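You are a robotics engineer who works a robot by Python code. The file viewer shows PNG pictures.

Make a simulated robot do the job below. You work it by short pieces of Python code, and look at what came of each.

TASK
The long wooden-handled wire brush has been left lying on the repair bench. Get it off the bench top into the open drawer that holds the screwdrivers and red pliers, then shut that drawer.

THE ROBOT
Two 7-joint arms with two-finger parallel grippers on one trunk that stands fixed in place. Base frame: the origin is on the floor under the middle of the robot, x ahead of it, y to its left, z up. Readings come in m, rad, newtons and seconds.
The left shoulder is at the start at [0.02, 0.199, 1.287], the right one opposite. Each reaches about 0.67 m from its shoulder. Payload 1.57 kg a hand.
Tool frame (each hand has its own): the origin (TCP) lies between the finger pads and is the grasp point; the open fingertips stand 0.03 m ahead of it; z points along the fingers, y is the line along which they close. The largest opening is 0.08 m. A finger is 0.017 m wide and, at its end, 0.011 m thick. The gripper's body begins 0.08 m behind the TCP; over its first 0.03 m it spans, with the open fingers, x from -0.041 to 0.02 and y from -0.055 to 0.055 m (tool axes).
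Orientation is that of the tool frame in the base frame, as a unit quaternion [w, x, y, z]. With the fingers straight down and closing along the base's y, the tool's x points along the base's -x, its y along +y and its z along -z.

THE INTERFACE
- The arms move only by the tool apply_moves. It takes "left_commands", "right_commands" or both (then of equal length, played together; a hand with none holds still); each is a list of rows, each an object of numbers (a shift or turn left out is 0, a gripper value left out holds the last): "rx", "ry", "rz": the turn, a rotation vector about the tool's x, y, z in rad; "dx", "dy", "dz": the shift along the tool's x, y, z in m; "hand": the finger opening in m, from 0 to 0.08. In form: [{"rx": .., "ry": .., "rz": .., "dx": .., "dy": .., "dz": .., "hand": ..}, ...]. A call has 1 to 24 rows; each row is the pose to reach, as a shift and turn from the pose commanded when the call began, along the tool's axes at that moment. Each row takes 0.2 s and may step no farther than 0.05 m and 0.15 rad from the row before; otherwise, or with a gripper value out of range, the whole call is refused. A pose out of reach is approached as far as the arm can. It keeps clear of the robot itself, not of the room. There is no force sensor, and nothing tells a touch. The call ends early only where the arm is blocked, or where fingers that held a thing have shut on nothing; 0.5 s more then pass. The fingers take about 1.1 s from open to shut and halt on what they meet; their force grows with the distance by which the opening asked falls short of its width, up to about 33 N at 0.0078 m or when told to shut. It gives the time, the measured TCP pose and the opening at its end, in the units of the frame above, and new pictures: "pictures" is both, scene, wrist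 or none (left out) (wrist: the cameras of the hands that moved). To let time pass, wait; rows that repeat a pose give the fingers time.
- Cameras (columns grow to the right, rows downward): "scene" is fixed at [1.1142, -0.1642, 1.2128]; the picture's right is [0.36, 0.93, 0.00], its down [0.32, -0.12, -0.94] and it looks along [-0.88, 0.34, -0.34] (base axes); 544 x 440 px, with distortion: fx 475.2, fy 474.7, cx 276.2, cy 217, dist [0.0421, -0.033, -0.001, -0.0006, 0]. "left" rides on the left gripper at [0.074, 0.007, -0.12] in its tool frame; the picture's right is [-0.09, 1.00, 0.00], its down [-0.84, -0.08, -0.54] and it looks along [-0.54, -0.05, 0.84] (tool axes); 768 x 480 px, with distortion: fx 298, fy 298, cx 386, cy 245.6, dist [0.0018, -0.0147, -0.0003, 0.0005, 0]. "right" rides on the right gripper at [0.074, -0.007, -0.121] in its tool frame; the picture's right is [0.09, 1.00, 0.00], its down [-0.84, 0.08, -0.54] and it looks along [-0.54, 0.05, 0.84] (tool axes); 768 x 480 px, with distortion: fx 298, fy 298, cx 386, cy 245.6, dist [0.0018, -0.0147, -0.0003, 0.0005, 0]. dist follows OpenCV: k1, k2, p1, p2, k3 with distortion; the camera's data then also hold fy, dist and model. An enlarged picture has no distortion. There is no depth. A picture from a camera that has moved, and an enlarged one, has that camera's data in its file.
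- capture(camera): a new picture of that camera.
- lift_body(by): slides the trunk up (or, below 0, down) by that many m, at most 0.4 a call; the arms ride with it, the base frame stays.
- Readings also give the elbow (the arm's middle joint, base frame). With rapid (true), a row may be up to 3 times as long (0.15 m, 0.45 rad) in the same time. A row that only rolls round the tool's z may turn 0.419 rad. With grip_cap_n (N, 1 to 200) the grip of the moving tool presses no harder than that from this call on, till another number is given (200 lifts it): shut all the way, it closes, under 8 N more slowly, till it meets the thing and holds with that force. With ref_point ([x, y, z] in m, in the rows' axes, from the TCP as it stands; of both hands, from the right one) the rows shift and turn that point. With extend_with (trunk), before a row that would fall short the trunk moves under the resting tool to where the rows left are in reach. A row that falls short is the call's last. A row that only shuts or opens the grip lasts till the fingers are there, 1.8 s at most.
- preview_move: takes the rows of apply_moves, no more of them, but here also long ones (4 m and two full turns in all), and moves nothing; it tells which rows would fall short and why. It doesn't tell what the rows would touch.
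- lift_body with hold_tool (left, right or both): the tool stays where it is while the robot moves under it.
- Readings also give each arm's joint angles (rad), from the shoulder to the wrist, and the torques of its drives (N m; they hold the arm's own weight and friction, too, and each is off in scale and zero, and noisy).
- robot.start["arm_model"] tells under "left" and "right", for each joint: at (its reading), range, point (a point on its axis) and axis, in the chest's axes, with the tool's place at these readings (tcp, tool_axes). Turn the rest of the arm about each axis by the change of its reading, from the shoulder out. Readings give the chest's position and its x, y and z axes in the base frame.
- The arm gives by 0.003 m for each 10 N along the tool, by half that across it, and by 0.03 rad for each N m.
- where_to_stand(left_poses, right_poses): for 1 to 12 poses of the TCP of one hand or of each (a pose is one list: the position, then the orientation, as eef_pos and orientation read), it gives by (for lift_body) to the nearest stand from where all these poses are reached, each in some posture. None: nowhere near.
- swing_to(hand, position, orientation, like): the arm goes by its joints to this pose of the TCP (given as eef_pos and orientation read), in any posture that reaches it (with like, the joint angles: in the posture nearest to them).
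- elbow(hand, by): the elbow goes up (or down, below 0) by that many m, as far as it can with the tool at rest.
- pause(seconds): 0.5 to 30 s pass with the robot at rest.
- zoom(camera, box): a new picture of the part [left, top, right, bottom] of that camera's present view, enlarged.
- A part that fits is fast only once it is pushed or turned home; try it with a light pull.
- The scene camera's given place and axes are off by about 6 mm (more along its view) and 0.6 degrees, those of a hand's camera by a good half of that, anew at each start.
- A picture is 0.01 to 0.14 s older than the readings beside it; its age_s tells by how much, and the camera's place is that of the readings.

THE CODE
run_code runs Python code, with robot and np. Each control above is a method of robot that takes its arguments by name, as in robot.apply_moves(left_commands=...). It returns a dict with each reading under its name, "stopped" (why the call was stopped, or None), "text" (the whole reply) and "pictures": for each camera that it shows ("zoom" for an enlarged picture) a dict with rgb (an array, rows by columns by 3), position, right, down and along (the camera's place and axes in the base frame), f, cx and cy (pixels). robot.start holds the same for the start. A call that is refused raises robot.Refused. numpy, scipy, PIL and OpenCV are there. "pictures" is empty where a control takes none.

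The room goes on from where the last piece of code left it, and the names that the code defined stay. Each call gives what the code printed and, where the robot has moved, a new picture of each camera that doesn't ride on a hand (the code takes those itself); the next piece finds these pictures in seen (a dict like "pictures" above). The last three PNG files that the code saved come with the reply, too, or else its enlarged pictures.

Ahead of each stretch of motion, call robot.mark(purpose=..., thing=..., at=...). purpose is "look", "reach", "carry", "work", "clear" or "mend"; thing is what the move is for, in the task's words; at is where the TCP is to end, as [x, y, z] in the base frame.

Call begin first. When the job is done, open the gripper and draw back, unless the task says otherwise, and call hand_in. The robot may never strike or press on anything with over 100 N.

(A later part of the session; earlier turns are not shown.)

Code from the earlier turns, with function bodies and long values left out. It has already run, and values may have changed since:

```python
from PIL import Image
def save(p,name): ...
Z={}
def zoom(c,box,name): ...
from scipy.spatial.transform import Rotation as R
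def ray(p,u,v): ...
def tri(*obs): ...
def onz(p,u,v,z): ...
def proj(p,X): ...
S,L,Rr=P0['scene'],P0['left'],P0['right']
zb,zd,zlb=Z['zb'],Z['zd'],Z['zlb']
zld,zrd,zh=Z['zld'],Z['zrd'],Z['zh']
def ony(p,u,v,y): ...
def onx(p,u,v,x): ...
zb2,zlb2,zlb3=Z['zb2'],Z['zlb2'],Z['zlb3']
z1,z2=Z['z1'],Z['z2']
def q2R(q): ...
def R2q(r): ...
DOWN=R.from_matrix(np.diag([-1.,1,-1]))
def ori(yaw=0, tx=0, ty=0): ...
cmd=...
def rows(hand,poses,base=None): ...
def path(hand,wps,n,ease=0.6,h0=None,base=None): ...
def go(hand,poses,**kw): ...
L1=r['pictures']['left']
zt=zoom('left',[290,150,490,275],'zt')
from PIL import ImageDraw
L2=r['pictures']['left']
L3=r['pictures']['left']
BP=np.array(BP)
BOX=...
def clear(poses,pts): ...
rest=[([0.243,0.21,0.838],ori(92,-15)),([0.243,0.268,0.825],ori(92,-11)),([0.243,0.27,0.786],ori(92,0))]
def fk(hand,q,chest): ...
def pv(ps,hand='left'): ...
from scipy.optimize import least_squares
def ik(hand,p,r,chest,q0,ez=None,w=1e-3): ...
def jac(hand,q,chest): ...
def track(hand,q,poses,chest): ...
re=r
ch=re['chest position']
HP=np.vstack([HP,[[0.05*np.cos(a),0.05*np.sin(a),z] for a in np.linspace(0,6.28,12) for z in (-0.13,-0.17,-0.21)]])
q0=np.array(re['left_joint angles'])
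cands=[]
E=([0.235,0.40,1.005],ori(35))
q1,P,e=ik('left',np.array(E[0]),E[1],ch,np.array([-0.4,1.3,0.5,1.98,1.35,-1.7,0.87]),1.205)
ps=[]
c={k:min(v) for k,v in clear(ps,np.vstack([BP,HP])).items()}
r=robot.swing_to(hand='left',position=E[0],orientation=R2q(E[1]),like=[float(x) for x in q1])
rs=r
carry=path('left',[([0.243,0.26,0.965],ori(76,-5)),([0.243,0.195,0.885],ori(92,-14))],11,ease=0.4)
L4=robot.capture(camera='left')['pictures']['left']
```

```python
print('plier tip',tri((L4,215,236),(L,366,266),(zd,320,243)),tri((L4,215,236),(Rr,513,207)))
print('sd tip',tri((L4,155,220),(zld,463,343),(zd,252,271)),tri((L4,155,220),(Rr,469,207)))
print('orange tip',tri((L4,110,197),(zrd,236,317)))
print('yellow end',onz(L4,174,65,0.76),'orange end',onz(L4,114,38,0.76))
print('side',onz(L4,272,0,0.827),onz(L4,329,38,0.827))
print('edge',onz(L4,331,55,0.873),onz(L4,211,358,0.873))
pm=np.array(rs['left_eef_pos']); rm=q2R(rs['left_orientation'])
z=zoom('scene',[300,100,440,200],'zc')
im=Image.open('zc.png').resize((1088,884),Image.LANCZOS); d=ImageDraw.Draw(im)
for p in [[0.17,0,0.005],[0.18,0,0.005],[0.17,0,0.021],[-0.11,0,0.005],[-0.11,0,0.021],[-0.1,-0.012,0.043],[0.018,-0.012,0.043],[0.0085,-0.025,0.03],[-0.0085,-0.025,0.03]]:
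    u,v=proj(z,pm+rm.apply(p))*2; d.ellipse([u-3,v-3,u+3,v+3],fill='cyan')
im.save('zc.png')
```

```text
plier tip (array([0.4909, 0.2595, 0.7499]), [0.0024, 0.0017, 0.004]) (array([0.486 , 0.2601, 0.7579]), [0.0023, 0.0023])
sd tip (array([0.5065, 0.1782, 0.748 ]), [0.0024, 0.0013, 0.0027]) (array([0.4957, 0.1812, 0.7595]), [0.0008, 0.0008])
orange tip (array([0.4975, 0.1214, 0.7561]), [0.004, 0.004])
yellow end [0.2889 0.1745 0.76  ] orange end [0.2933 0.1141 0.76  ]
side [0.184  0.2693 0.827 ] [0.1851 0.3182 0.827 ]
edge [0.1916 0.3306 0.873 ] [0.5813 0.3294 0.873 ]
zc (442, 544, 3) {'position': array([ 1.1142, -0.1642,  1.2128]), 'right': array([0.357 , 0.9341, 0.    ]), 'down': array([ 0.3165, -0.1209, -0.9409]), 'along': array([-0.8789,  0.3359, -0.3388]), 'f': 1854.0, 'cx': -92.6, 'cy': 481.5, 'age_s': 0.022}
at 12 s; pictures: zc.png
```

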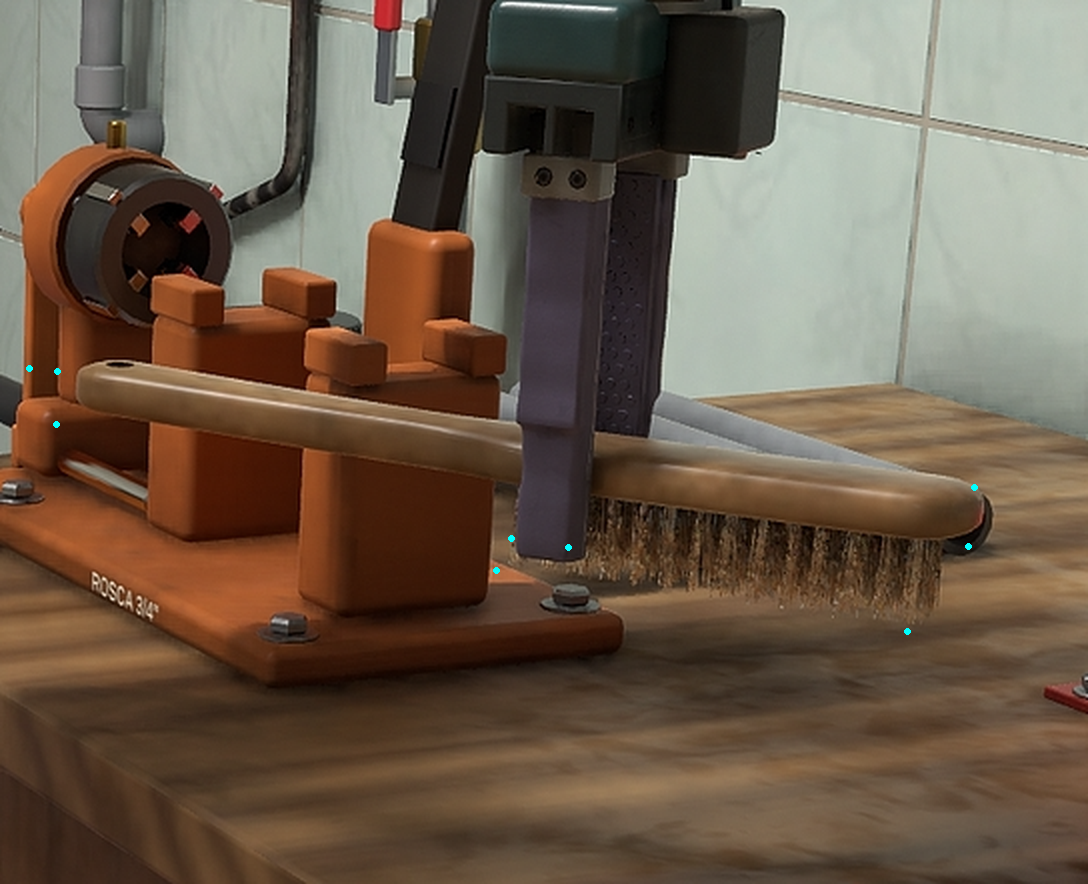

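```python
BP=np.array([[x,y,z] for x in np.linspace(-0.108,0.172,30) for y in (-0.015,0.015) for z in (-0.002,0.016)]+[[x,y,0.039] for x in np.linspace(-0.1,0.018,12) for y in (-0.012,0.012)])
BOX['bench']=([-0.36,0.327,0.846],[1.2,0.9,0.881]); BOX['front']=([0.17,0.048,0.72],[0.635,0.078,0.846]); BOX['floor']=([0.18,0.06,0.73],[0.63,0.5,0.75]); BOX['sd']=([0.285,0.1,0.742],[0.51,0.3,0.785]); BOX['side']=([0.178,0.06,0.73],[0.194,0.5,0.836])
carry=path('left',[([0.24,0.26,0.975],ori(76,-5)),([0.24,0.195,0.925],ori(89,-12)),([0.24,0.19,0.88],ori(92,-15))],12,ease=0.4)
t=pv(carry); print(t)
c=clear(carry,np.vstack([BP,HP])); print({k:min(v) for k,v in c.items()},c['bench'])
assert 'every row' in t and min(min(v) for v in c.values())>=18
r=go('left',carry,pictures='wrist'); L5=r['pictures']['left']; save(L5,'l5.png'); r5=r
z5=zoom('scene',[190,150,410,330],'z5')
```

```text
every row is in reach
{'bench': 24, 'front': 46, 'side': 20, 'floor': 66, 'visebase': 139, 'vise': 137, 'roll': 105, 'sd': 48, 'pump': 87, 'block': 149, 'redbox': 192} [85, 83, 80, 75, 67, 56, 43, 24, 30, 31, 31, 32]
stopped None
t 15.0
left_eef_pos [0.239, 0.1906, 0.8803]
left_orientation [0.093, 0.713, -0.689, 0.093]
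left_finger_gap 0.0292
left_joint angles [0.049, 0.815, -0.463, 2.047, 0.948, -1.475, 2.253]
left_joint torques [3.74, 4.22, 2.75, 3.42, 0.24, 0.17, 0.04]
left_elbow [0.0535, 0.3625, 1.0895]
chest position [-0.0007, 0.001, 1.2578]
right_eef_pos [0.3476, 0.0133, 1.1135]
err [-0.001   0.0006  0.0003] [-0.002 -0.005 -0.   ]
z5 (442, 544, 3) {'position': array([ 1.1142, -0.1642,  1.2128]), 'right': array([0.357 , 0.9341, 0.    ]), 'down': array([ 0.3165, -0.1209, -0.9409]), 'along': array([-0.8789,  0.3359, -0.3388]), 'f': 1166.0, 'cx': 213.7, 'cy': 164.3, 'age_s': 0.053}
at 15 s; pictures: scene, l5.png, z5.png
```

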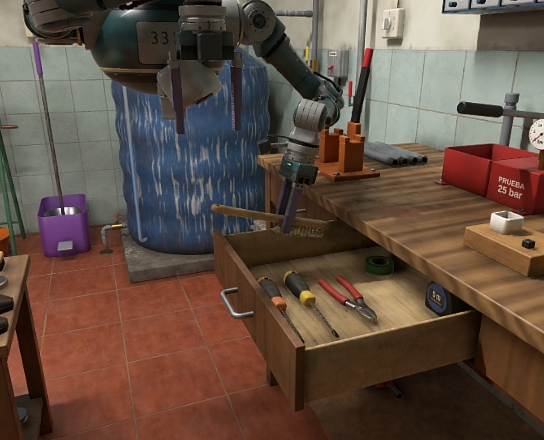

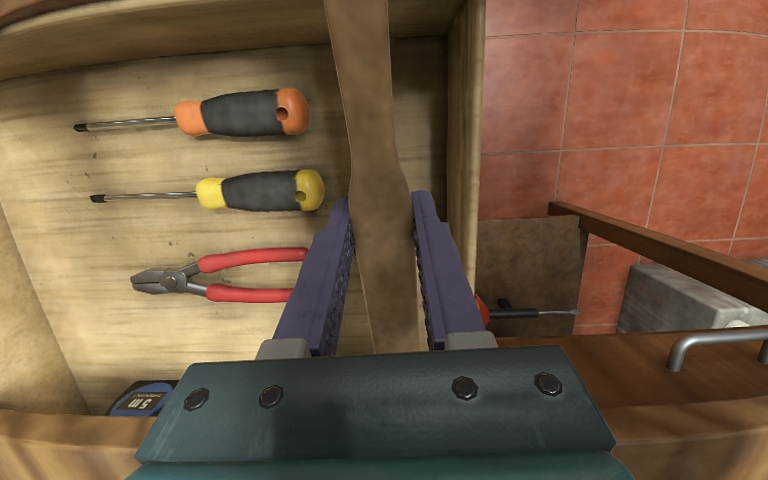

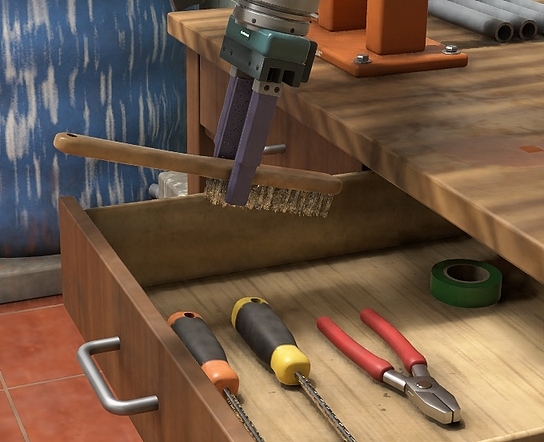

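```python
zc=Z['zc']
OBS={'otip':[('l',L4,110,197),('l',L5,74,128),('r',zrd,236,317)],
'ytip':[('l',L4,155,220),('l',L5,90,199),('l',zld,463,343),('s',zd,252,271)],
'yhole':[('l',L4,168,84),('l',L5,301,196),('l',zld,424,204),('s',zh,394,193),('r',zrd,334,161)],
'ohole':[('l',L4,107,57),('l',L5,282,114),('l',zld,367,213),('s',zh,295,214),('r',zrd,275,160)],
'pivot':[('l',L4,219,217),('l',L5,171,283),('l',zld,521,303),('s',z5,424,383),('r',zrd,356,291)],
'pl1':[('l',L1,531,19),('l',zlb3,673,88),('s',zb2,369,181),('l',L2,568,8)],
'pl2':[('l',L1,528,74),('l',zlb3,613,234),('s',zb2,420,201),('l',L2,562,77),('l',L3,592,80)],
'fc':[('s',zh,99,39),('l',zld,193,84)],
'sidec':[('s',zh,139,56),('l',zld,228,89)],
'hp1':[('s',zh,188,257),('r',zrd,201,201)],'hp2':[('s',zh,245,346),('r',zrd,190,283)],
'ohp':[('s',z1,251,296),('l',L5,674,368)],
}
pmL1=np.array([0.2115,0.5553,0.9747]); rmL1=q2R([-0.002,0.028,1.0,-0.003])
KN=[('l',zt,147,238.5,pmL1+rmL1.apply([0,-0.031,0.03])),('l',zt,575.5,202,pmL1+rmL1.apply([0,0.031,0.03])),
('s',zc,268,280,pm+rm.apply([0.0,-0.025,0.03]))]
def adj(c,p,x):
    k={'l':0,'r':6,'s':12}[c]; M=np.array([p['right'],p['down'],p['along']]).T
    M2=M@R.from_rotvec(x[k+3:k+6]).as_matrix(); q=dict(p); q['position']=p['position']+M@x[k:k+3]; q['right'],q['down'],q['along']=M2.T; return q
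names=list(OBS)
X0=np.array([tri(*[o[1:] for o in OBS[n]])[0] for n in names])
def res(x):
    e=[]
    for i,n in enumerate(names):
        for c,p,u,v in OBS[n]: e+=list((proj(adj(c,p,x),x[18+3*i:21+3*i])-[u,v])/(p['f']*(0.001 if c=='s' else 0.003)))
    for c,p,u,v,X in KN: e+=list((proj(adj(c,p,x),X)-[u,v])/(p['f']*(0.002 if c=='s' else 0.004)))
    sg=np.r_[[0.002]*3,[0.004]*3,[0.002]*3,[0.004]*3,[0.004,0.004,0.006],[0.007]*3]
    return np.r_[e,x[:18]/sg]
s=least_squares(res,np.r_[np.zeros(18),X0.ravel()],x_scale=0.001); XC=s.x
sd=np.sqrt(np.diag(np.linalg.inv(s.jac.T@s.jac)))
print(s.x[:18].round(4),np.sqrt(np.mean(s.fun**2)))
for i,n in enumerate(names): print(n,s.x[18+3*i:21+3*i].round(4),sd[18+3*i:21+3*i].round(4))
A=lambda c,p: adj(c,p,XC)
print('bristle bottom',tri((A('s',zb2),226,261),(A('l',zlb2),257,93)))
for zf in (0.742,0.747,0.752):
    print(zf,'floor/side: scene',onz(A('s',z5),200,278,zf),onz(A('s',z5),440,243,zf),'wrist',onz(A('l',L5),447,40,zf),onz(A('l',L5),447,200,zf),'floor/front',onz(A('l',L5),300,44,zf))
    print('   roll',onz(A('s',z5),466,272,zf+0.019),onz(A('s',z5),431,272,zf+0.019),onz(A('s',z5),462,260,zf+0.019))
print('side top',onz(A('l',L5),467,30,0.83),onz(A('l',L5),462,200,0.83),onz(A('l',L5),479,200,0.83))
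print('sd ends',onz(A('l',L5),324,190,0.765),onz(A('l',L5),310,110,0.765))
```

```text
[ 0.001   0.001   0.0005 -0.0039 -0.0008 -0.0056 -0.0011 -0.001  -0.0018
  0.0029 -0.0016  0.      0.0014 -0.0002  0.0081  0.0032  0.     -0.0021] 0.619574933001108
otip [0.5003 0.1201 0.7551] [0.0018 0.0008 0.0024]
ytip [0.5078 0.1802 0.7539] [0.001  0.0007 0.0015]
yhole [0.3064 0.1835 0.7801] [0.0006 0.0006 0.0016]
ohole [0.3115 0.1236 0.7802] [0.0006 0.0006 0.0016]
pivot [0.4469 0.2615 0.7631] [0.0008 0.0007 0.0015]
pl1 [0.135  0.6497 0.8816] [0.0007 0.0009 0.0018]
pl2 [0.1641 0.6517 0.8813] [0.0007 0.0009 0.0017]
fc [0.1766 0.0525 0.8414] [0.0011 0.0011 0.0019]
sidec [0.1833 0.0725 0.8316] [0.0011 0.0011 0.0019]
hp1 [0.3552 0.0516 0.7904] [0.0014 0.001  0.002 ]
hp2 [0.4452 0.0516 0.7904] [0.0016 0.0011 0.0019]
ohp [-0.0167  0.3542  0.7896] [0.0039 0.0028 0.0032]
bristle bottom (array([0.1984, 0.5403, 0.8794]), [0.0005, 0.0005])
0.742 floor/side: scene [0.1733 0.1834 0.742 ] [0.1812 0.4379 0.742 ] wrist [0.1855 0.0726 0.742 ] [0.1841 0.199  0.742 ] floor/front [0.302  0.0686 0.742 ]
   roll [0.2847 0.4009 0.761 ] [0.2735 0.371  0.761 ] [0.2606 0.4119 0.761 ]
0.747 floor/side: scene [0.1833 0.1798 0.747 ] [0.1911 0.4315 0.747 ] wrist [0.1863 0.074  0.747 ] [0.185  0.1981 0.747 ] floor/front [0.3007 0.0701 0.747 ]
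   roll [0.2939 0.3947 0.766 ] [0.2828 0.3651 0.766 ] [0.27   0.4056 0.766 ]
0.752 floor/side: scene [0.1933 0.1761 0.752 ] [0.201  0.4251 0.752 ] wrist [0.1872 0.0755 0.752 ] [0.1859 0.1973 0.752 ] floor/front [0.2995 0.0716 0.752 ]
   roll [0.303  0.3884 0.771 ] [0.292  0.3592 0.771 ] [0.2794 0.3992 0.771 ]
side top [0.1901 0.0942 0.83  ] [0.1904 0.1844 0.83  ] [0.1799 0.1849 0.83  ]
sd ends [0.2905 0.1817 0.765 ] [0.2944 0.1201 0.765 ]
at 15 s; pictures: none, as the robot has not moved
```

```python
BOX['front']=([0.17,0.05,0.72],[0.635,0.067,0.843]); BOX['front2']=([0.17,0.06,0.72],[0.635,0.077,0.833]); BOX['floor']=([0.18,0.06,0.73],[0.63,0.5,0.749]);BOX['side']=([0.178,0.06,0.73],[0.191,0.5,0.833]); BOX['roll']=([0.265,0.36,0.745],[0.33,0.43,0.77]);BOX['bench']=([-0.36,0.329,0.846],[1.2,0.9,0.88])
ins=path('left',[([0.24,0.208,0.842],ori(92,-15)),([0.24,0.245,0.828],ori(92,-13)),([0.24,0.265,0.808],ori(92,-5)),([0.24,0.266,0.7865],ori(92,0))],13,ease=0.6)
t=pv(ins); print(t)
c=clear(ins,np.vstack([BP,HP]))
for k in ['bench','front','front2','side','floor','roll','sd']: print(k,c[k])
assert 'every row' in t and min(min(v) for k,v in c.items() if k!='floor')>=12
robot.mark(purpose='carry',thing='wooden-handled wire brush',at=[0.24,0.266,0.7865])
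r=go('left',ins,pictures='wrist'); L6=r['pictures']['left']; save(L6,'l6.png'); r6=r
z6=zoom('scene',[240,190,400,320],'z6')
```

```text
every row is in reach
bench [33, 31, 31, 32, 34, 35, 32, 22, 16, 15, 17, 19, 20]
front [47, 41, 33, 25, 19, 16, 11, 15, 23, 25, 26, 26, 27]
front2 [54, 48, 40, 32, 26, 23, 19, 8, 13, 15, 16, 16, 17]
side [22, 19, 19, 19, 19, 19, 19, 19, 19, 19, 19, 19, 19]
floor [62, 56, 47, 37, 28, 23, 20, 16, 14, 10, 6, 2, 0]
roll [93, 87, 80, 70, 58, 43, 29, 21, 17, 16, 16, 14, 13]
sd [45, 41, 38, 36, 29, 24, 20, 16, 15, 15, 15, 15, 15]
Traceback (most recent call last):
  File "code27", line 7, in <module>
    assert 'every row' in t and min(min(v) for k,v in c.items() if k!='floor')>=12
           ^^^^^^^^^^^^^^^^^^^^^^^^^^^^^^^^^^^^^^^^^^^^^^^^^^^^^^^^^^^^^^^^^^^^^^^
AssertionError
at 15 s; pictures: scene
```

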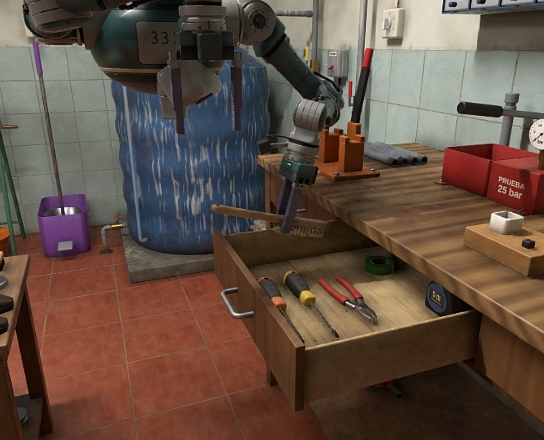

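```python
wp=[([0.24,0.208,0.844],ori(92,-15)),([0.24,0.255,0.831],ori(92,-13.5)),([0.24,0.266,0.81],ori(92,-5)),([0.24,0.266,0.7865],ori(92,0))]
ins=path('left',wp,13,ease=0.6)
t=pv(ins); print(t)
c=clear(path('left',wp,40,ease=0),np.vstack([BP,HP])); print({k:min(v) for k,v in c.items()})
assert 'every row' in t and min(min(v) for k,v in c.items() if k!='floor')>=12
robot.mark(purpose='carry',thing='wooden-handled wire brush',at=[0.24,0.266,0.7865])
r=go('left',ins,pictures='wrist'); L6=r['pictures']['left']; save(L6,'l6.png'); r6=r
z6=zoom('scene',[240,190,400,320],'z6')
```

```text
every row is in reach
{'bench': 15, 'front': 20, 'side': 19, 'floor': 0, 'visebase': 157, 'vise': 191, 'roll': 13, 'sd': 15, 'pump': 190, 'block': 188, 'redbox': 294, 'front2': 13}
stopped None
t 18.0
left_eef_pos [0.2419, 0.2669, 0.7886]
left_orientation [-0.001, 0.719, -0.695, 0.0]
left_finger_gap 0.0292
left_joint angles [0.045, 0.742, -0.571, 1.663, 0.658, -1.309, 2.098]
left_joint torques [2.88, 3.82, 1.93, 3.23, -0.01, 0.39, 0.02]
left_elbow [0.0494, 0.3481, 1.0761]
chest position [-0.0006, 0.0012, 1.2579]
right_eef_pos [0.3477, 0.0136, 1.1136]
err [0.0019 0.0009 0.0021] [ 0.001 -0.001 -0.001]
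z6 (442, 544, 3) {'position': array([ 1.1142, -0.1642,  1.2128]), 'right': array([0.357 , 0.9341, 0.    ]), 'down': array([ 0.3165, -0.1209, -0.9409]), 'along': array([-0.8789,  0.3359, -0.3388]), 'f': 1614.7, 'cx': 123.6, 'cy': 91.7, 'age_s': 0.038}
at 18 s; pictures: scene, l6.png, z6.png
```

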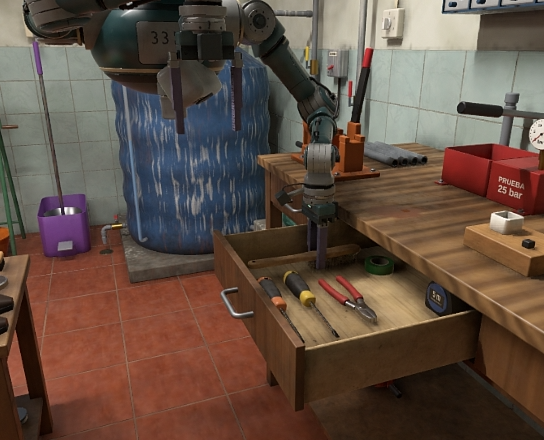

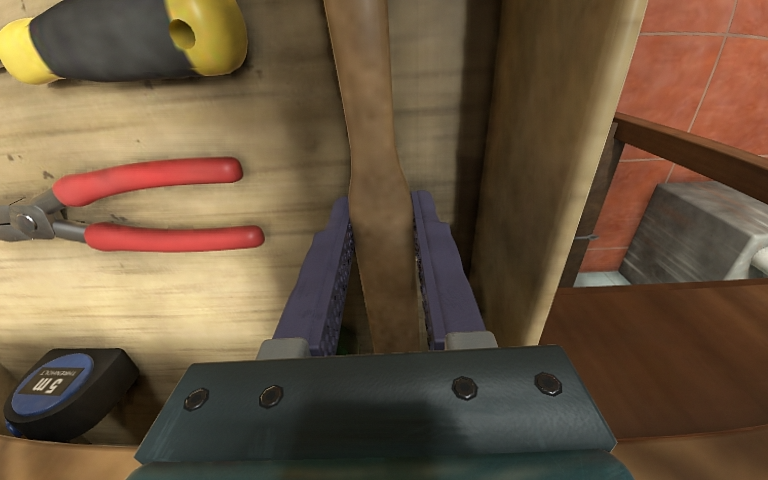

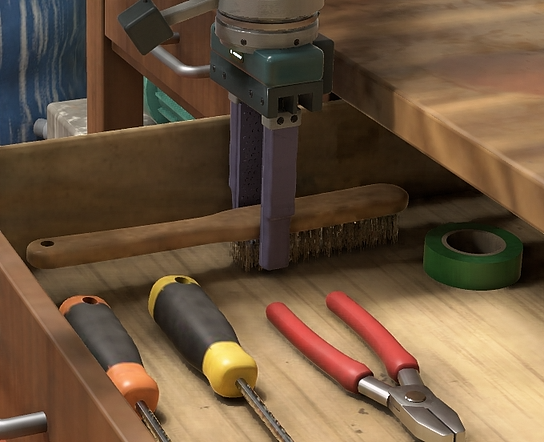

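```python
for a,b in [((171,243),(10,157)),((189,253),(48,177)),((222,277),(111,217)),((301,196),(182,34)),((171,283),(26,223))]:
    print(tri((A('l',L5),*a),(A('l',L6),*b)))
print(tri((A('l',L6),10,157),(A('s',z6),356,412)),tri((A('l',L6),182,34),(A('s',z6),182,281)))
z7=zoom('scene',[295,235,375,280],'z7')
ch=r6['chest position']; q6=np.array(r6['left_joint angles'])
print(fk('right',r6['right_joint angles'],ch)[0].round(3))
wp=[([0.242,0.255,0.85],ori(92)),([0.27,0.15,0.89],ori(90,0,-10)),([0.36,0.02,0.885],ori(90,0,-25)),([0.39,-0.015,0.80],ori(90,0,-32)),([0.39,0.15,0.80],ori(90,15,-32)),([0.39,0.305,0.80],ori(90,25,-32))]
qq=q6;bb=cmd['left']
for w in wp:
    o=track('left',qq,path('left',[w],8,ease=0,base=bb),ch); qq,P,e=o[-1]; bb=(np.array(w[0]),w[1]); print('  ',w[0],qq.round(2),P[3].round(2),P[5].round(2),round(e,4))
print(pv(path('left',wp,24,ease=0)))
```

```text
(array([0.4437, 0.2256, 0.7531]), [0.0005, 0.0005])
(array([0.4327, 0.2389, 0.7483]), [0.0016, 0.0016])
(array([0.4013, 0.2629, 0.7549]), [0.002, 0.002])
(array([0.3051, 0.1837, 0.7839]), [0.0006, 0.0006])
(array([0.4439, 0.2603, 0.7661]), [0.0001, 0.0001])
(array([0.4417, 0.2271, 0.7557]), [0.0016, 0.0016]) (array([0.3076, 0.1836, 0.7802]), [0.0003, 0.0003])
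z7 (442, 544, 3) {'position': array([ 1.1142, -0.1642,  1.2128]), 'right': array([0.357 , 0.9341, 0.    ]), 'down': array([ 0.3165, -0.1209, -0.9409]), 'along': array([-0.8789,  0.3359, -0.3388]), 'f': 3236.6, 'cx': -127.9, 'cy': -55.5, 'age_s': 0.038}
[[ 0.019 -0.137  1.258]
 [ 0.019 -0.198  1.258]
 [ 0.091 -0.201  1.261]
 [ 0.259 -0.183  1.273]
 [ 0.305 -0.125  1.288]
 [ 0.348  0.015  1.321]
 [ 0.348  0.015  1.266]
 [ 0.348  0.015  1.111]]
   [0.242, 0.255, 0.85] [ 0.06  0.83 -0.51  1.94  0.74 -1.53  2.22] [0.05 0.37 1.09] [0.24 0.26 1.06] 0.0
   [0.27, 0.15, 0.89] [ 0.22  0.55 -0.71  2.11  0.45 -1.75  2.43] [0.09 0.31 1.05] [0.23 0.15 1.1 ] 0.0
   [0.36, 0.02, 0.885] [ 0.47  0.09 -0.96  1.59  0.08 -1.54  2.53] [0.14 0.2  1.05] [0.27 0.02 1.08] 0.0
   [0.39, -0.015, 0.8] [ 0.51 -0.15 -1.06  0.89 -0.14 -1.    2.7 ] [0.14 0.14 1.06] [ 0.28 -0.01  0.98] 0.0
   [0.39, 0.15, 0.8] [ 0.42  0.25 -1.    1.26 -0.13 -1.21  2.65] [0.13 0.24 1.05] [0.28 0.1  0.97] 0.0
   [0.39, 0.305, 0.8] [ 0.39  0.55 -0.92  1.27 -0.07 -1.09  2.6 ] [0.11 0.31 1.06] [0.29 0.22 0.96] 0.0
every row is in reach
at 18 s; pictures: scene, z7.png
```

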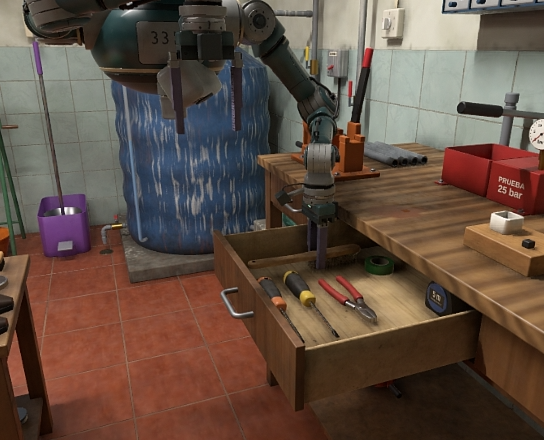

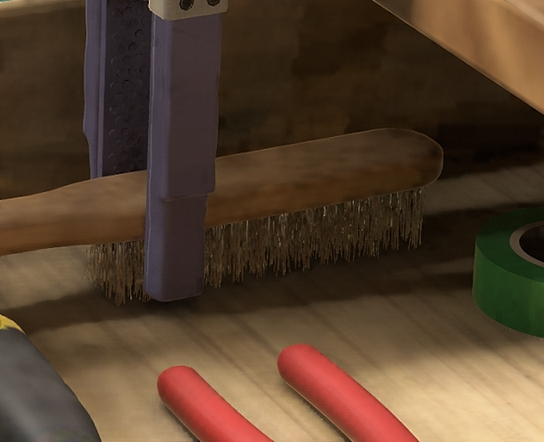

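```python
robot.mark(purpose='clear',thing='wooden-handled wire brush',at=[0.24,0.266,0.7865])
r=robot.apply_moves(left_commands=[dict(hand=0.05)]); print(r['left_finger_gap'],r['left_eef_pos'],r['left_orientation'])
BOX['rfingers']=([0.338,-0.045,1.082],[0.358,0.072,1.2]); BOX['handle']=([0.35,0.016,0.784],[0.451,0.052,0.796])
HP2=np.vstack([HP,[[0.05*np.cos(a),0.05*np.sin(a),-0.25] for a in np.linspace(0,6.28,12)]])
wp=[([0.241,0.245,0.85],ori(92),0.05),([0.262,0.15,0.893],ori(90,0,-8),0.025),([0.30,0.03,0.893],ori(90,0,-20),0.0),([0.345,-0.012,0.845],ori(90,0,-28),0.0),([0.388,-0.012,0.797],ori(90,0,-32),0.0)]
app=path('left',wp,18,ease=0.45,h0=0.05)
print(pv(app)); c=clear(path('left',wp,60,ease=0),HP2); print({k:min(v) for k,v in c.items()})
def pushpose(s,yb=0.0225,zb_=0.7904):
    o=ori(90,30*min(1,max(0,s)/0.24),-32)
    return (np.array([0.392,yb+s,zb_])-o.apply([-0.0135,0,0.008]),o)
pp=[pushpose(s) for s in np.linspace(0,0.303,6)]
print([p[0].round(3) for p in pp]); print(pv(app+pp)); print(clear(pp,HP2)['bench'],clear(pp,HP2)['block'],clear(pp,HP2)['rfingers'])
z6b=zoom('scene',[240,190,400,320],'z6b')
```

```text
0.0501 [0.2391, 0.266, 0.7871] [-0.001, 0.719, -0.695, 0.0]
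every row is in reach
{'bench': 21, 'front': 12, 'side': 19, 'floor': 16, 'visebase': 162, 'vise': 198, 'roll': 85, 'sd': 15, 'pump': 220, 'block': 195, 'redbox': 346, 'front2': 22, 'rfingers': 50, 'handle': 19}
[array([0.388, 0.009, 0.797]), array([0.389, 0.069, 0.796]), array([0.39 , 0.129, 0.794]), array([0.391, 0.189, 0.792]), array([0.392, 0.249, 0.791]), array([0.392, 0.31 , 0.791])]
every row is in reach
[273, 230, 182, 133, 80, 24] [349, 302, 256, 204, 150, 108] [62, 63, 66, 77, 100, 134]
z6b (442, 544, 3) {'position': array([ 1.1142, -0.1642,  1.2128]), 'right': array([0.357 , 0.9341, 0.    ]), 'down': array([ 0.3165, -0.1209, -0.9409]), 'along': array([-0.8789,  0.3359, -0.3388]), 'f': 1614.7, 'cx': 123.6, 'cy': 91.7, 'age_s': 0.037}
at 19 s; pictures: scene, z6b.png
```

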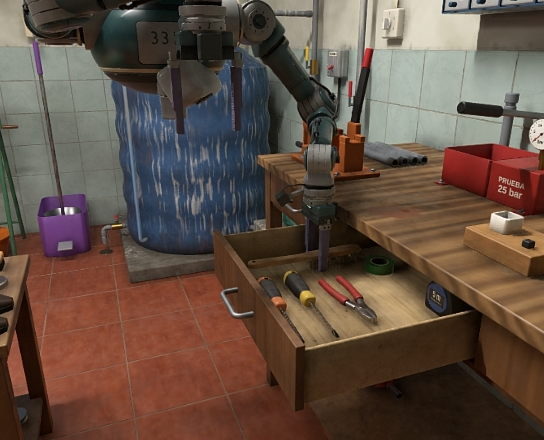

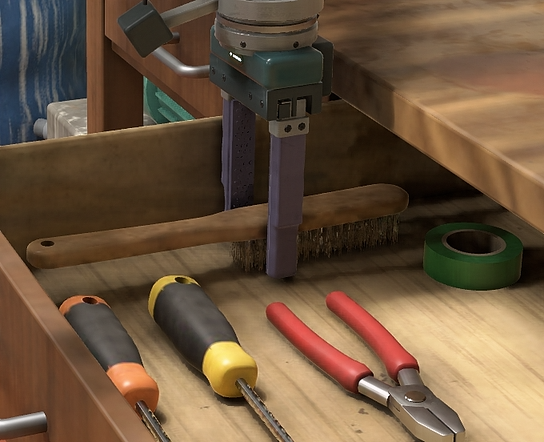

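```python
wp=[([0.241,0.245,0.85],ori(92)),([0.262,0.15,0.897],ori(90,0,-8)),([0.30,0.03,0.897],ori(90,0,-20)),([0.345,-0.01,0.845],ori(90,0,-28)),([0.388,-0.01,0.797],ori(90,0,-32))]
app=path('left',wp,18,ease=0.45)
app=[(p,o,0.05 if p[1]>0.235 else 0.0) for p,o,_ in app]
t=pv(app); print(t,[a[2] for a in app]); assert 'every row' in t
robot.mark(purpose='reach',thing='open drawer',at=[0.388,-0.01,0.797])
r=go('left',app,pictures='wrist'); L7=r['pictures']['left']; save(L7,'l7.png'); r7=r
print([l for l in r['text'].split('\n') if 'reach' in l or 'block' in l])
z8=zoom('scene',[170,190,410,380],'z8')
```

```text
every row is in reach [0.05, 0.05, 0.05, 0.05, 0.0, 0.0, 0.0, 0.0, 0.0, 0.0, 0.0, 0.0, 0.0, 0.0, 0.0, 0.0, 0.0, 0.0]
stopped None
t 23.4
left_eef_pos [0.389, -0.01, 0.7956]
left_orientation [-0.194, 0.68, -0.679, 0.195]
left_finger_gap 0.0
left_joint angles [0.511, -0.124, -1.089, 0.895, -0.119, -0.983, 2.728]
left_joint torques [5.97, -2.83, 0.95, 3.97, -0.36, 0.12, 0.03]
left_elbow [0.1437, 0.1458, 1.0609]
chest position [-0.0006, 0.001, 1.2582]
right_eef_pos [0.3477, 0.0134, 1.1136]
err [ 0.001   0.     -0.0014] [-0.002  0.001  0.001]
[]
z8 (442, 544, 3) {'position': array([ 1.1142, -0.1642,  1.2128]), 'right': array([0.357 , 0.9341, 0.    ]), 'down': array([ 0.3165, -0.1209, -0.9409]), 'along': array([-0.8789,  0.3359, -0.3388]), 'f': 1079.9, 'cx': 240.6, 'cy': 66.7, 'age_s': 0.034}
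at 23 s; pictures: scene, l7.png, z8.png
```

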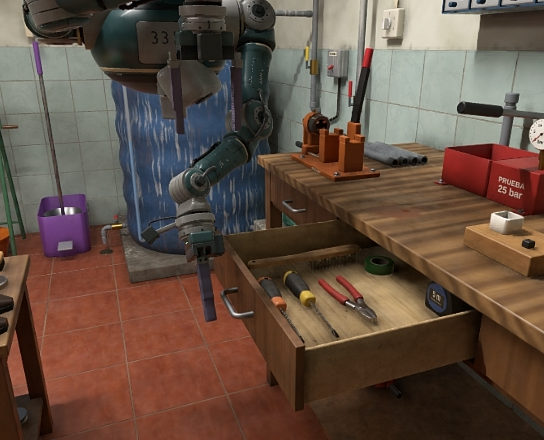

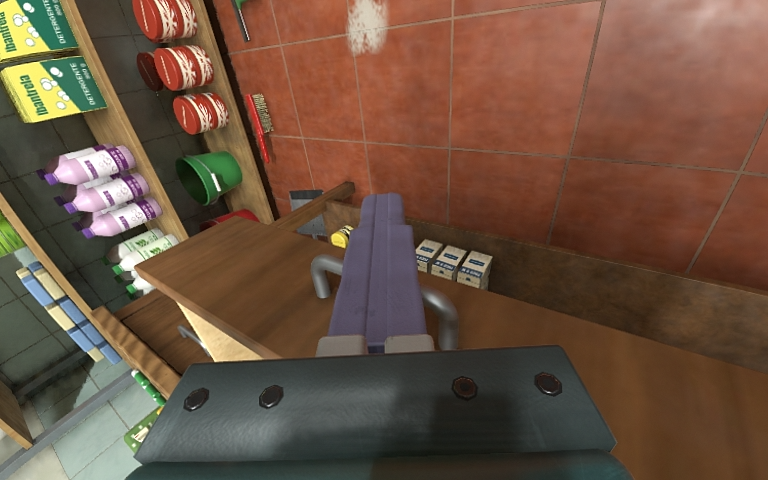

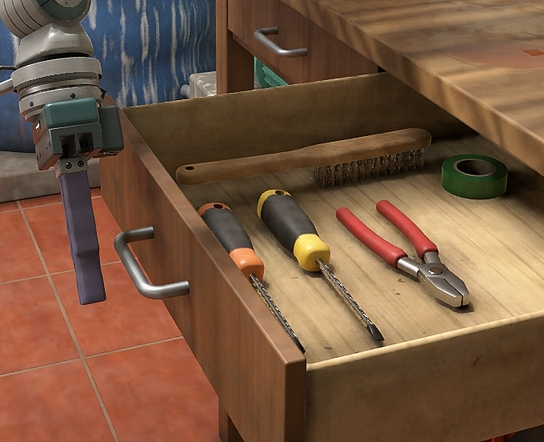

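```python
h=tri((A('l',L7),320,263),(A('s',zh),180,351)); print(h,tri((A('l',L7),324,294),(A('s',zh),245,346)))
print('travel',onz(A('s',z1),251,296,0.7904)-onz(A('s',zh),245,346,0.7904))
assert abs(h[0][1]-0.023)<0.005 and abs(h[0][2]-0.79)<0.006
t=np.arange(1,25)/24; u=t-0.8*np.sin(2*np.pi*t)/(2*np.pi)
push=[pushpose(-0.019+x*(0.302+0.019)) for x in u]
t=pv(push); print(t); assert 'every row' in t
robot.mark(purpose='work',thing='open drawer',at=[float(x) for x in push[-1][0]])
r=go('left',push,pictures='wrist'); L8=r['pictures']['left']; save(L8,'l8.png'); r8=r
print([l for l in r['text'].split('\n') if 'reach' in l or 'block' in l])
z9=zoom('scene',[434,270,544,380],'z9')
z10=zoom('scene',[260,160,520,380],'z10')
```

```text
(array([0.4402, 0.0233, 0.7922]), [0.0014, 0.0014]) (array([0.4453, 0.0522, 0.7915]), [0.0012, 0.0012])
travel [-0.4595  0.3015  0.    ]
every row is in reach
stopped None
t 28.4
left_eef_pos [0.3921, 0.3062, 0.7897]
left_orientation [-0.364, 0.706, -0.608, 0.014]
left_finger_gap 0.0
left_joint angles [0.438, 0.475, -1.002, 1.119, -0.131, -1.105, 2.683]
left_joint torques [5.33, 5.47, 2.57, 1.04, -0.81, -0.9, 0.09]
left_elbow [0.1285, 0.2876, 1.0649]
chest position [-0.0002, -0.0006, 1.2604]
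right_eef_pos [0.3492, 0.0131, 1.1122]
err [ 0.0002 -0.0026 -0.0009] [-0.002 -0.001 -0.005]
[]
z9 (442, 544, 3) {'position': array([ 1.1142, -0.1642,  1.2128]), 'right': array([0.357 , 0.9341, 0.    ]), 'down': array([ 0.3165, -0.1209, -0.9409]), 'along': array([-0.8789,  0.3359, -0.3388]), 'f': 1916.6, 'cx': -565.8, 'cy': -212.6, 'age_s': 0.03}
z10 (442, 544, 3) {'position': array([ 1.1142, -0.1642,  1.2128]), 'right': array([0.357 , 0.9341, 0.    ]), 'down': array([ 0.3165, -0.1209, -0.9409]), 'along': array([-0.8789,  0.3359, -0.3388]), 'f': 955.8, 'cx': 44.9, 'cy': 114.5, 'age_s': 0.03}
at 28 s; pictures: scene, l8.png, z9.png, z10.png
```

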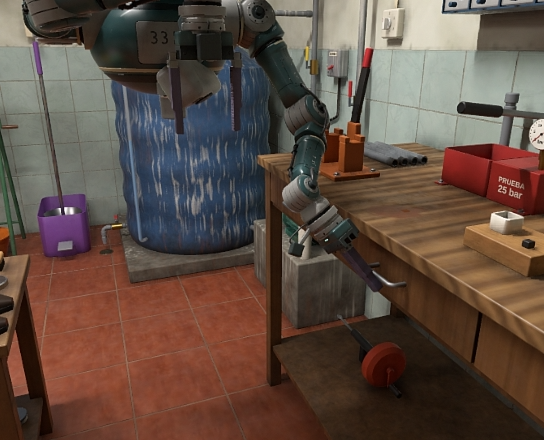

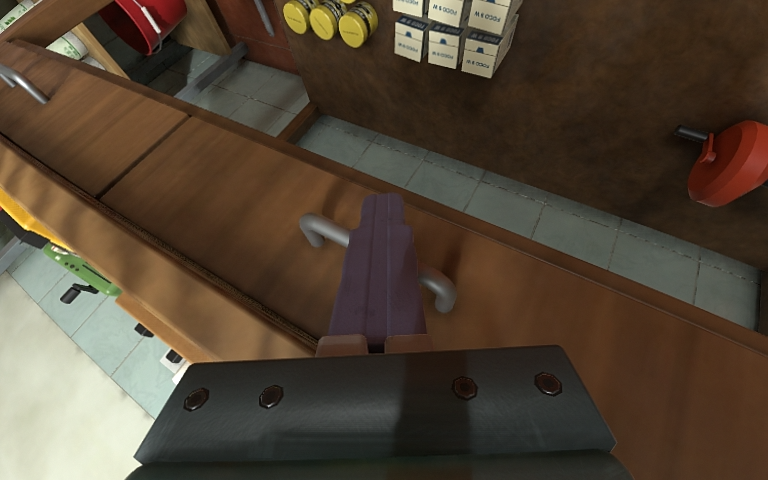

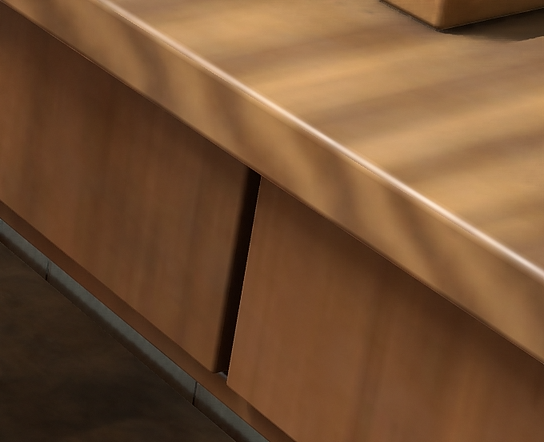

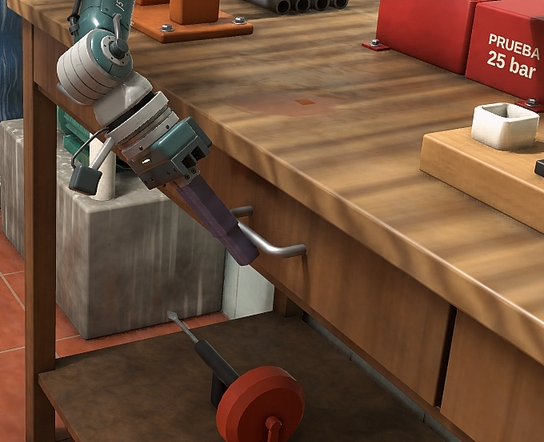

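```python
p0,o0=cmd['left']
out=path('left',[(p0+[-0.012,-0.04,0.015],o0),([0.335,0.21,0.875],ori(90,12,-22))],7,ease=0.5)
out=[(p,o,0.0 if i<1 else 0.08) for i,(p,o,_) in enumerate(out)]
t=pv(out); print(t); c={k:min(v) for k,v in clear(out,HP2).items() if k in('bench','rfingers')}; print(c)
assert 'every row' in t and min(c.values())>15
robot.mark(purpose='clear',thing='drawer',at=[0.335,0.21,0.875])
r=go('left',out,pictures='wrist'); L9=r['pictures']['left']; save(L9,'l9.png')
z11=zoom('scene',[434,310,524,383],'z11')
z12=zoom('scene',[350,240,430,305],'z12')
```

```text
every row is in reach
{'bench': 36, 'rfingers': 66}
stopped None
t 30.2
left_eef_pos [0.3349, 0.2119, 0.875]
left_orientation [-0.208, 0.705, -0.675, 0.062]
left_finger_gap 0.0801
left_joint angles [0.354, 0.66, -0.876, 1.913, 0.257, -1.539, 2.503]
left_joint torques [5.53, 1.66, 2.58, 3.07, -0.47, 0.18, 0.07]
left_elbow [0.1045, 0.3301, 1.0786]
chest position [0.0004, 0.0002, 1.2597]
right_eef_pos [0.3493, 0.015, 1.114]
err [-0.0001  0.0019  0.    ] [ 0.001 -0.003  0.002]
z11 (442, 544, 3) {'position': array([ 1.1142, -0.1642,  1.2128]), 'right': array([0.357 , 0.9341, 0.    ]), 'down': array([ 0.3165, -0.1209, -0.9409]), 'along': array([-0.8789,  0.3359, -0.3388]), 'f': 2884.5, 'cx': -949.5, 'cy': -561.1, 'age_s': 0.029}
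z12 (442, 544, 3) {'position': array([ 1.1142, -0.1642,  1.2128]), 'right': array([0.357 , 0.9341, 0.    ]), 'down': array([ 0.3165, -0.1209, -0.9409]), 'along': array([-0.8789,  0.3359, -0.3388]), 'f': 3229.4, 'cx': -499.4, 'cy': -156.3, 'age_s': 0.029}
at 30 s; pictures: scene, l9.png, z11.png, z12.png
```

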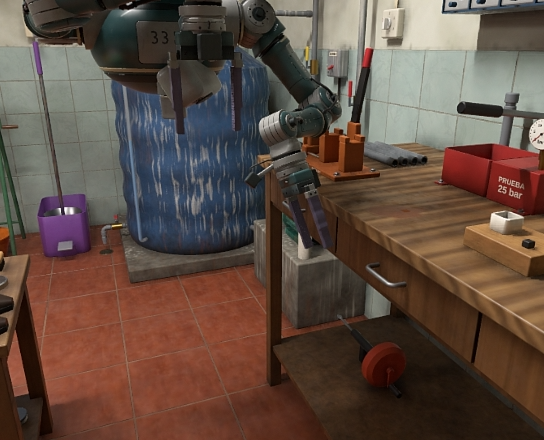

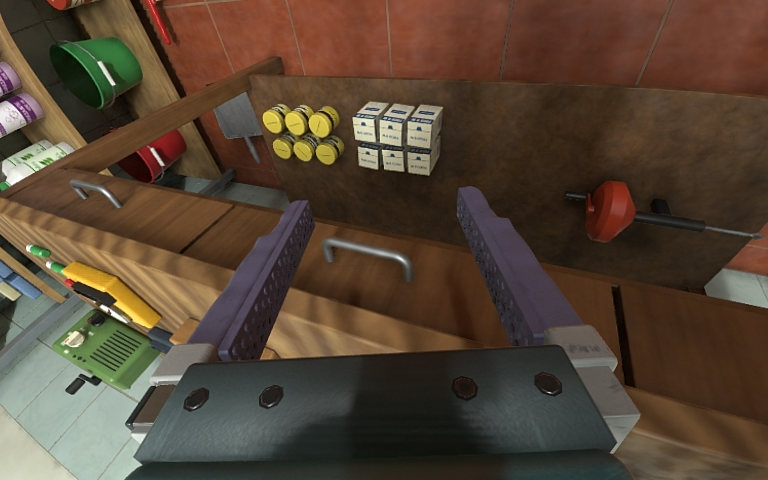

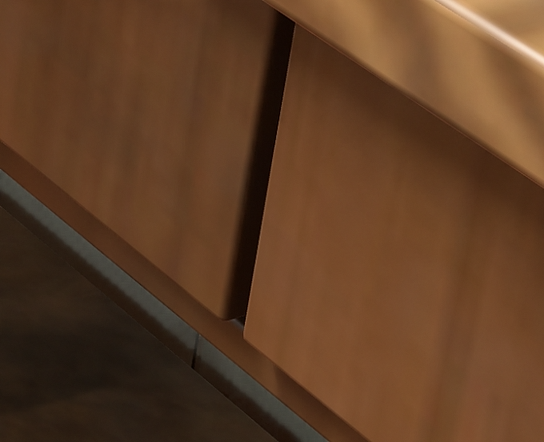

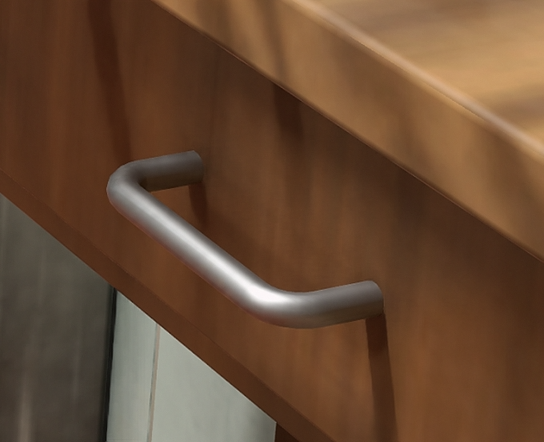

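Request:
hand_in()

```text
Handed in.
```

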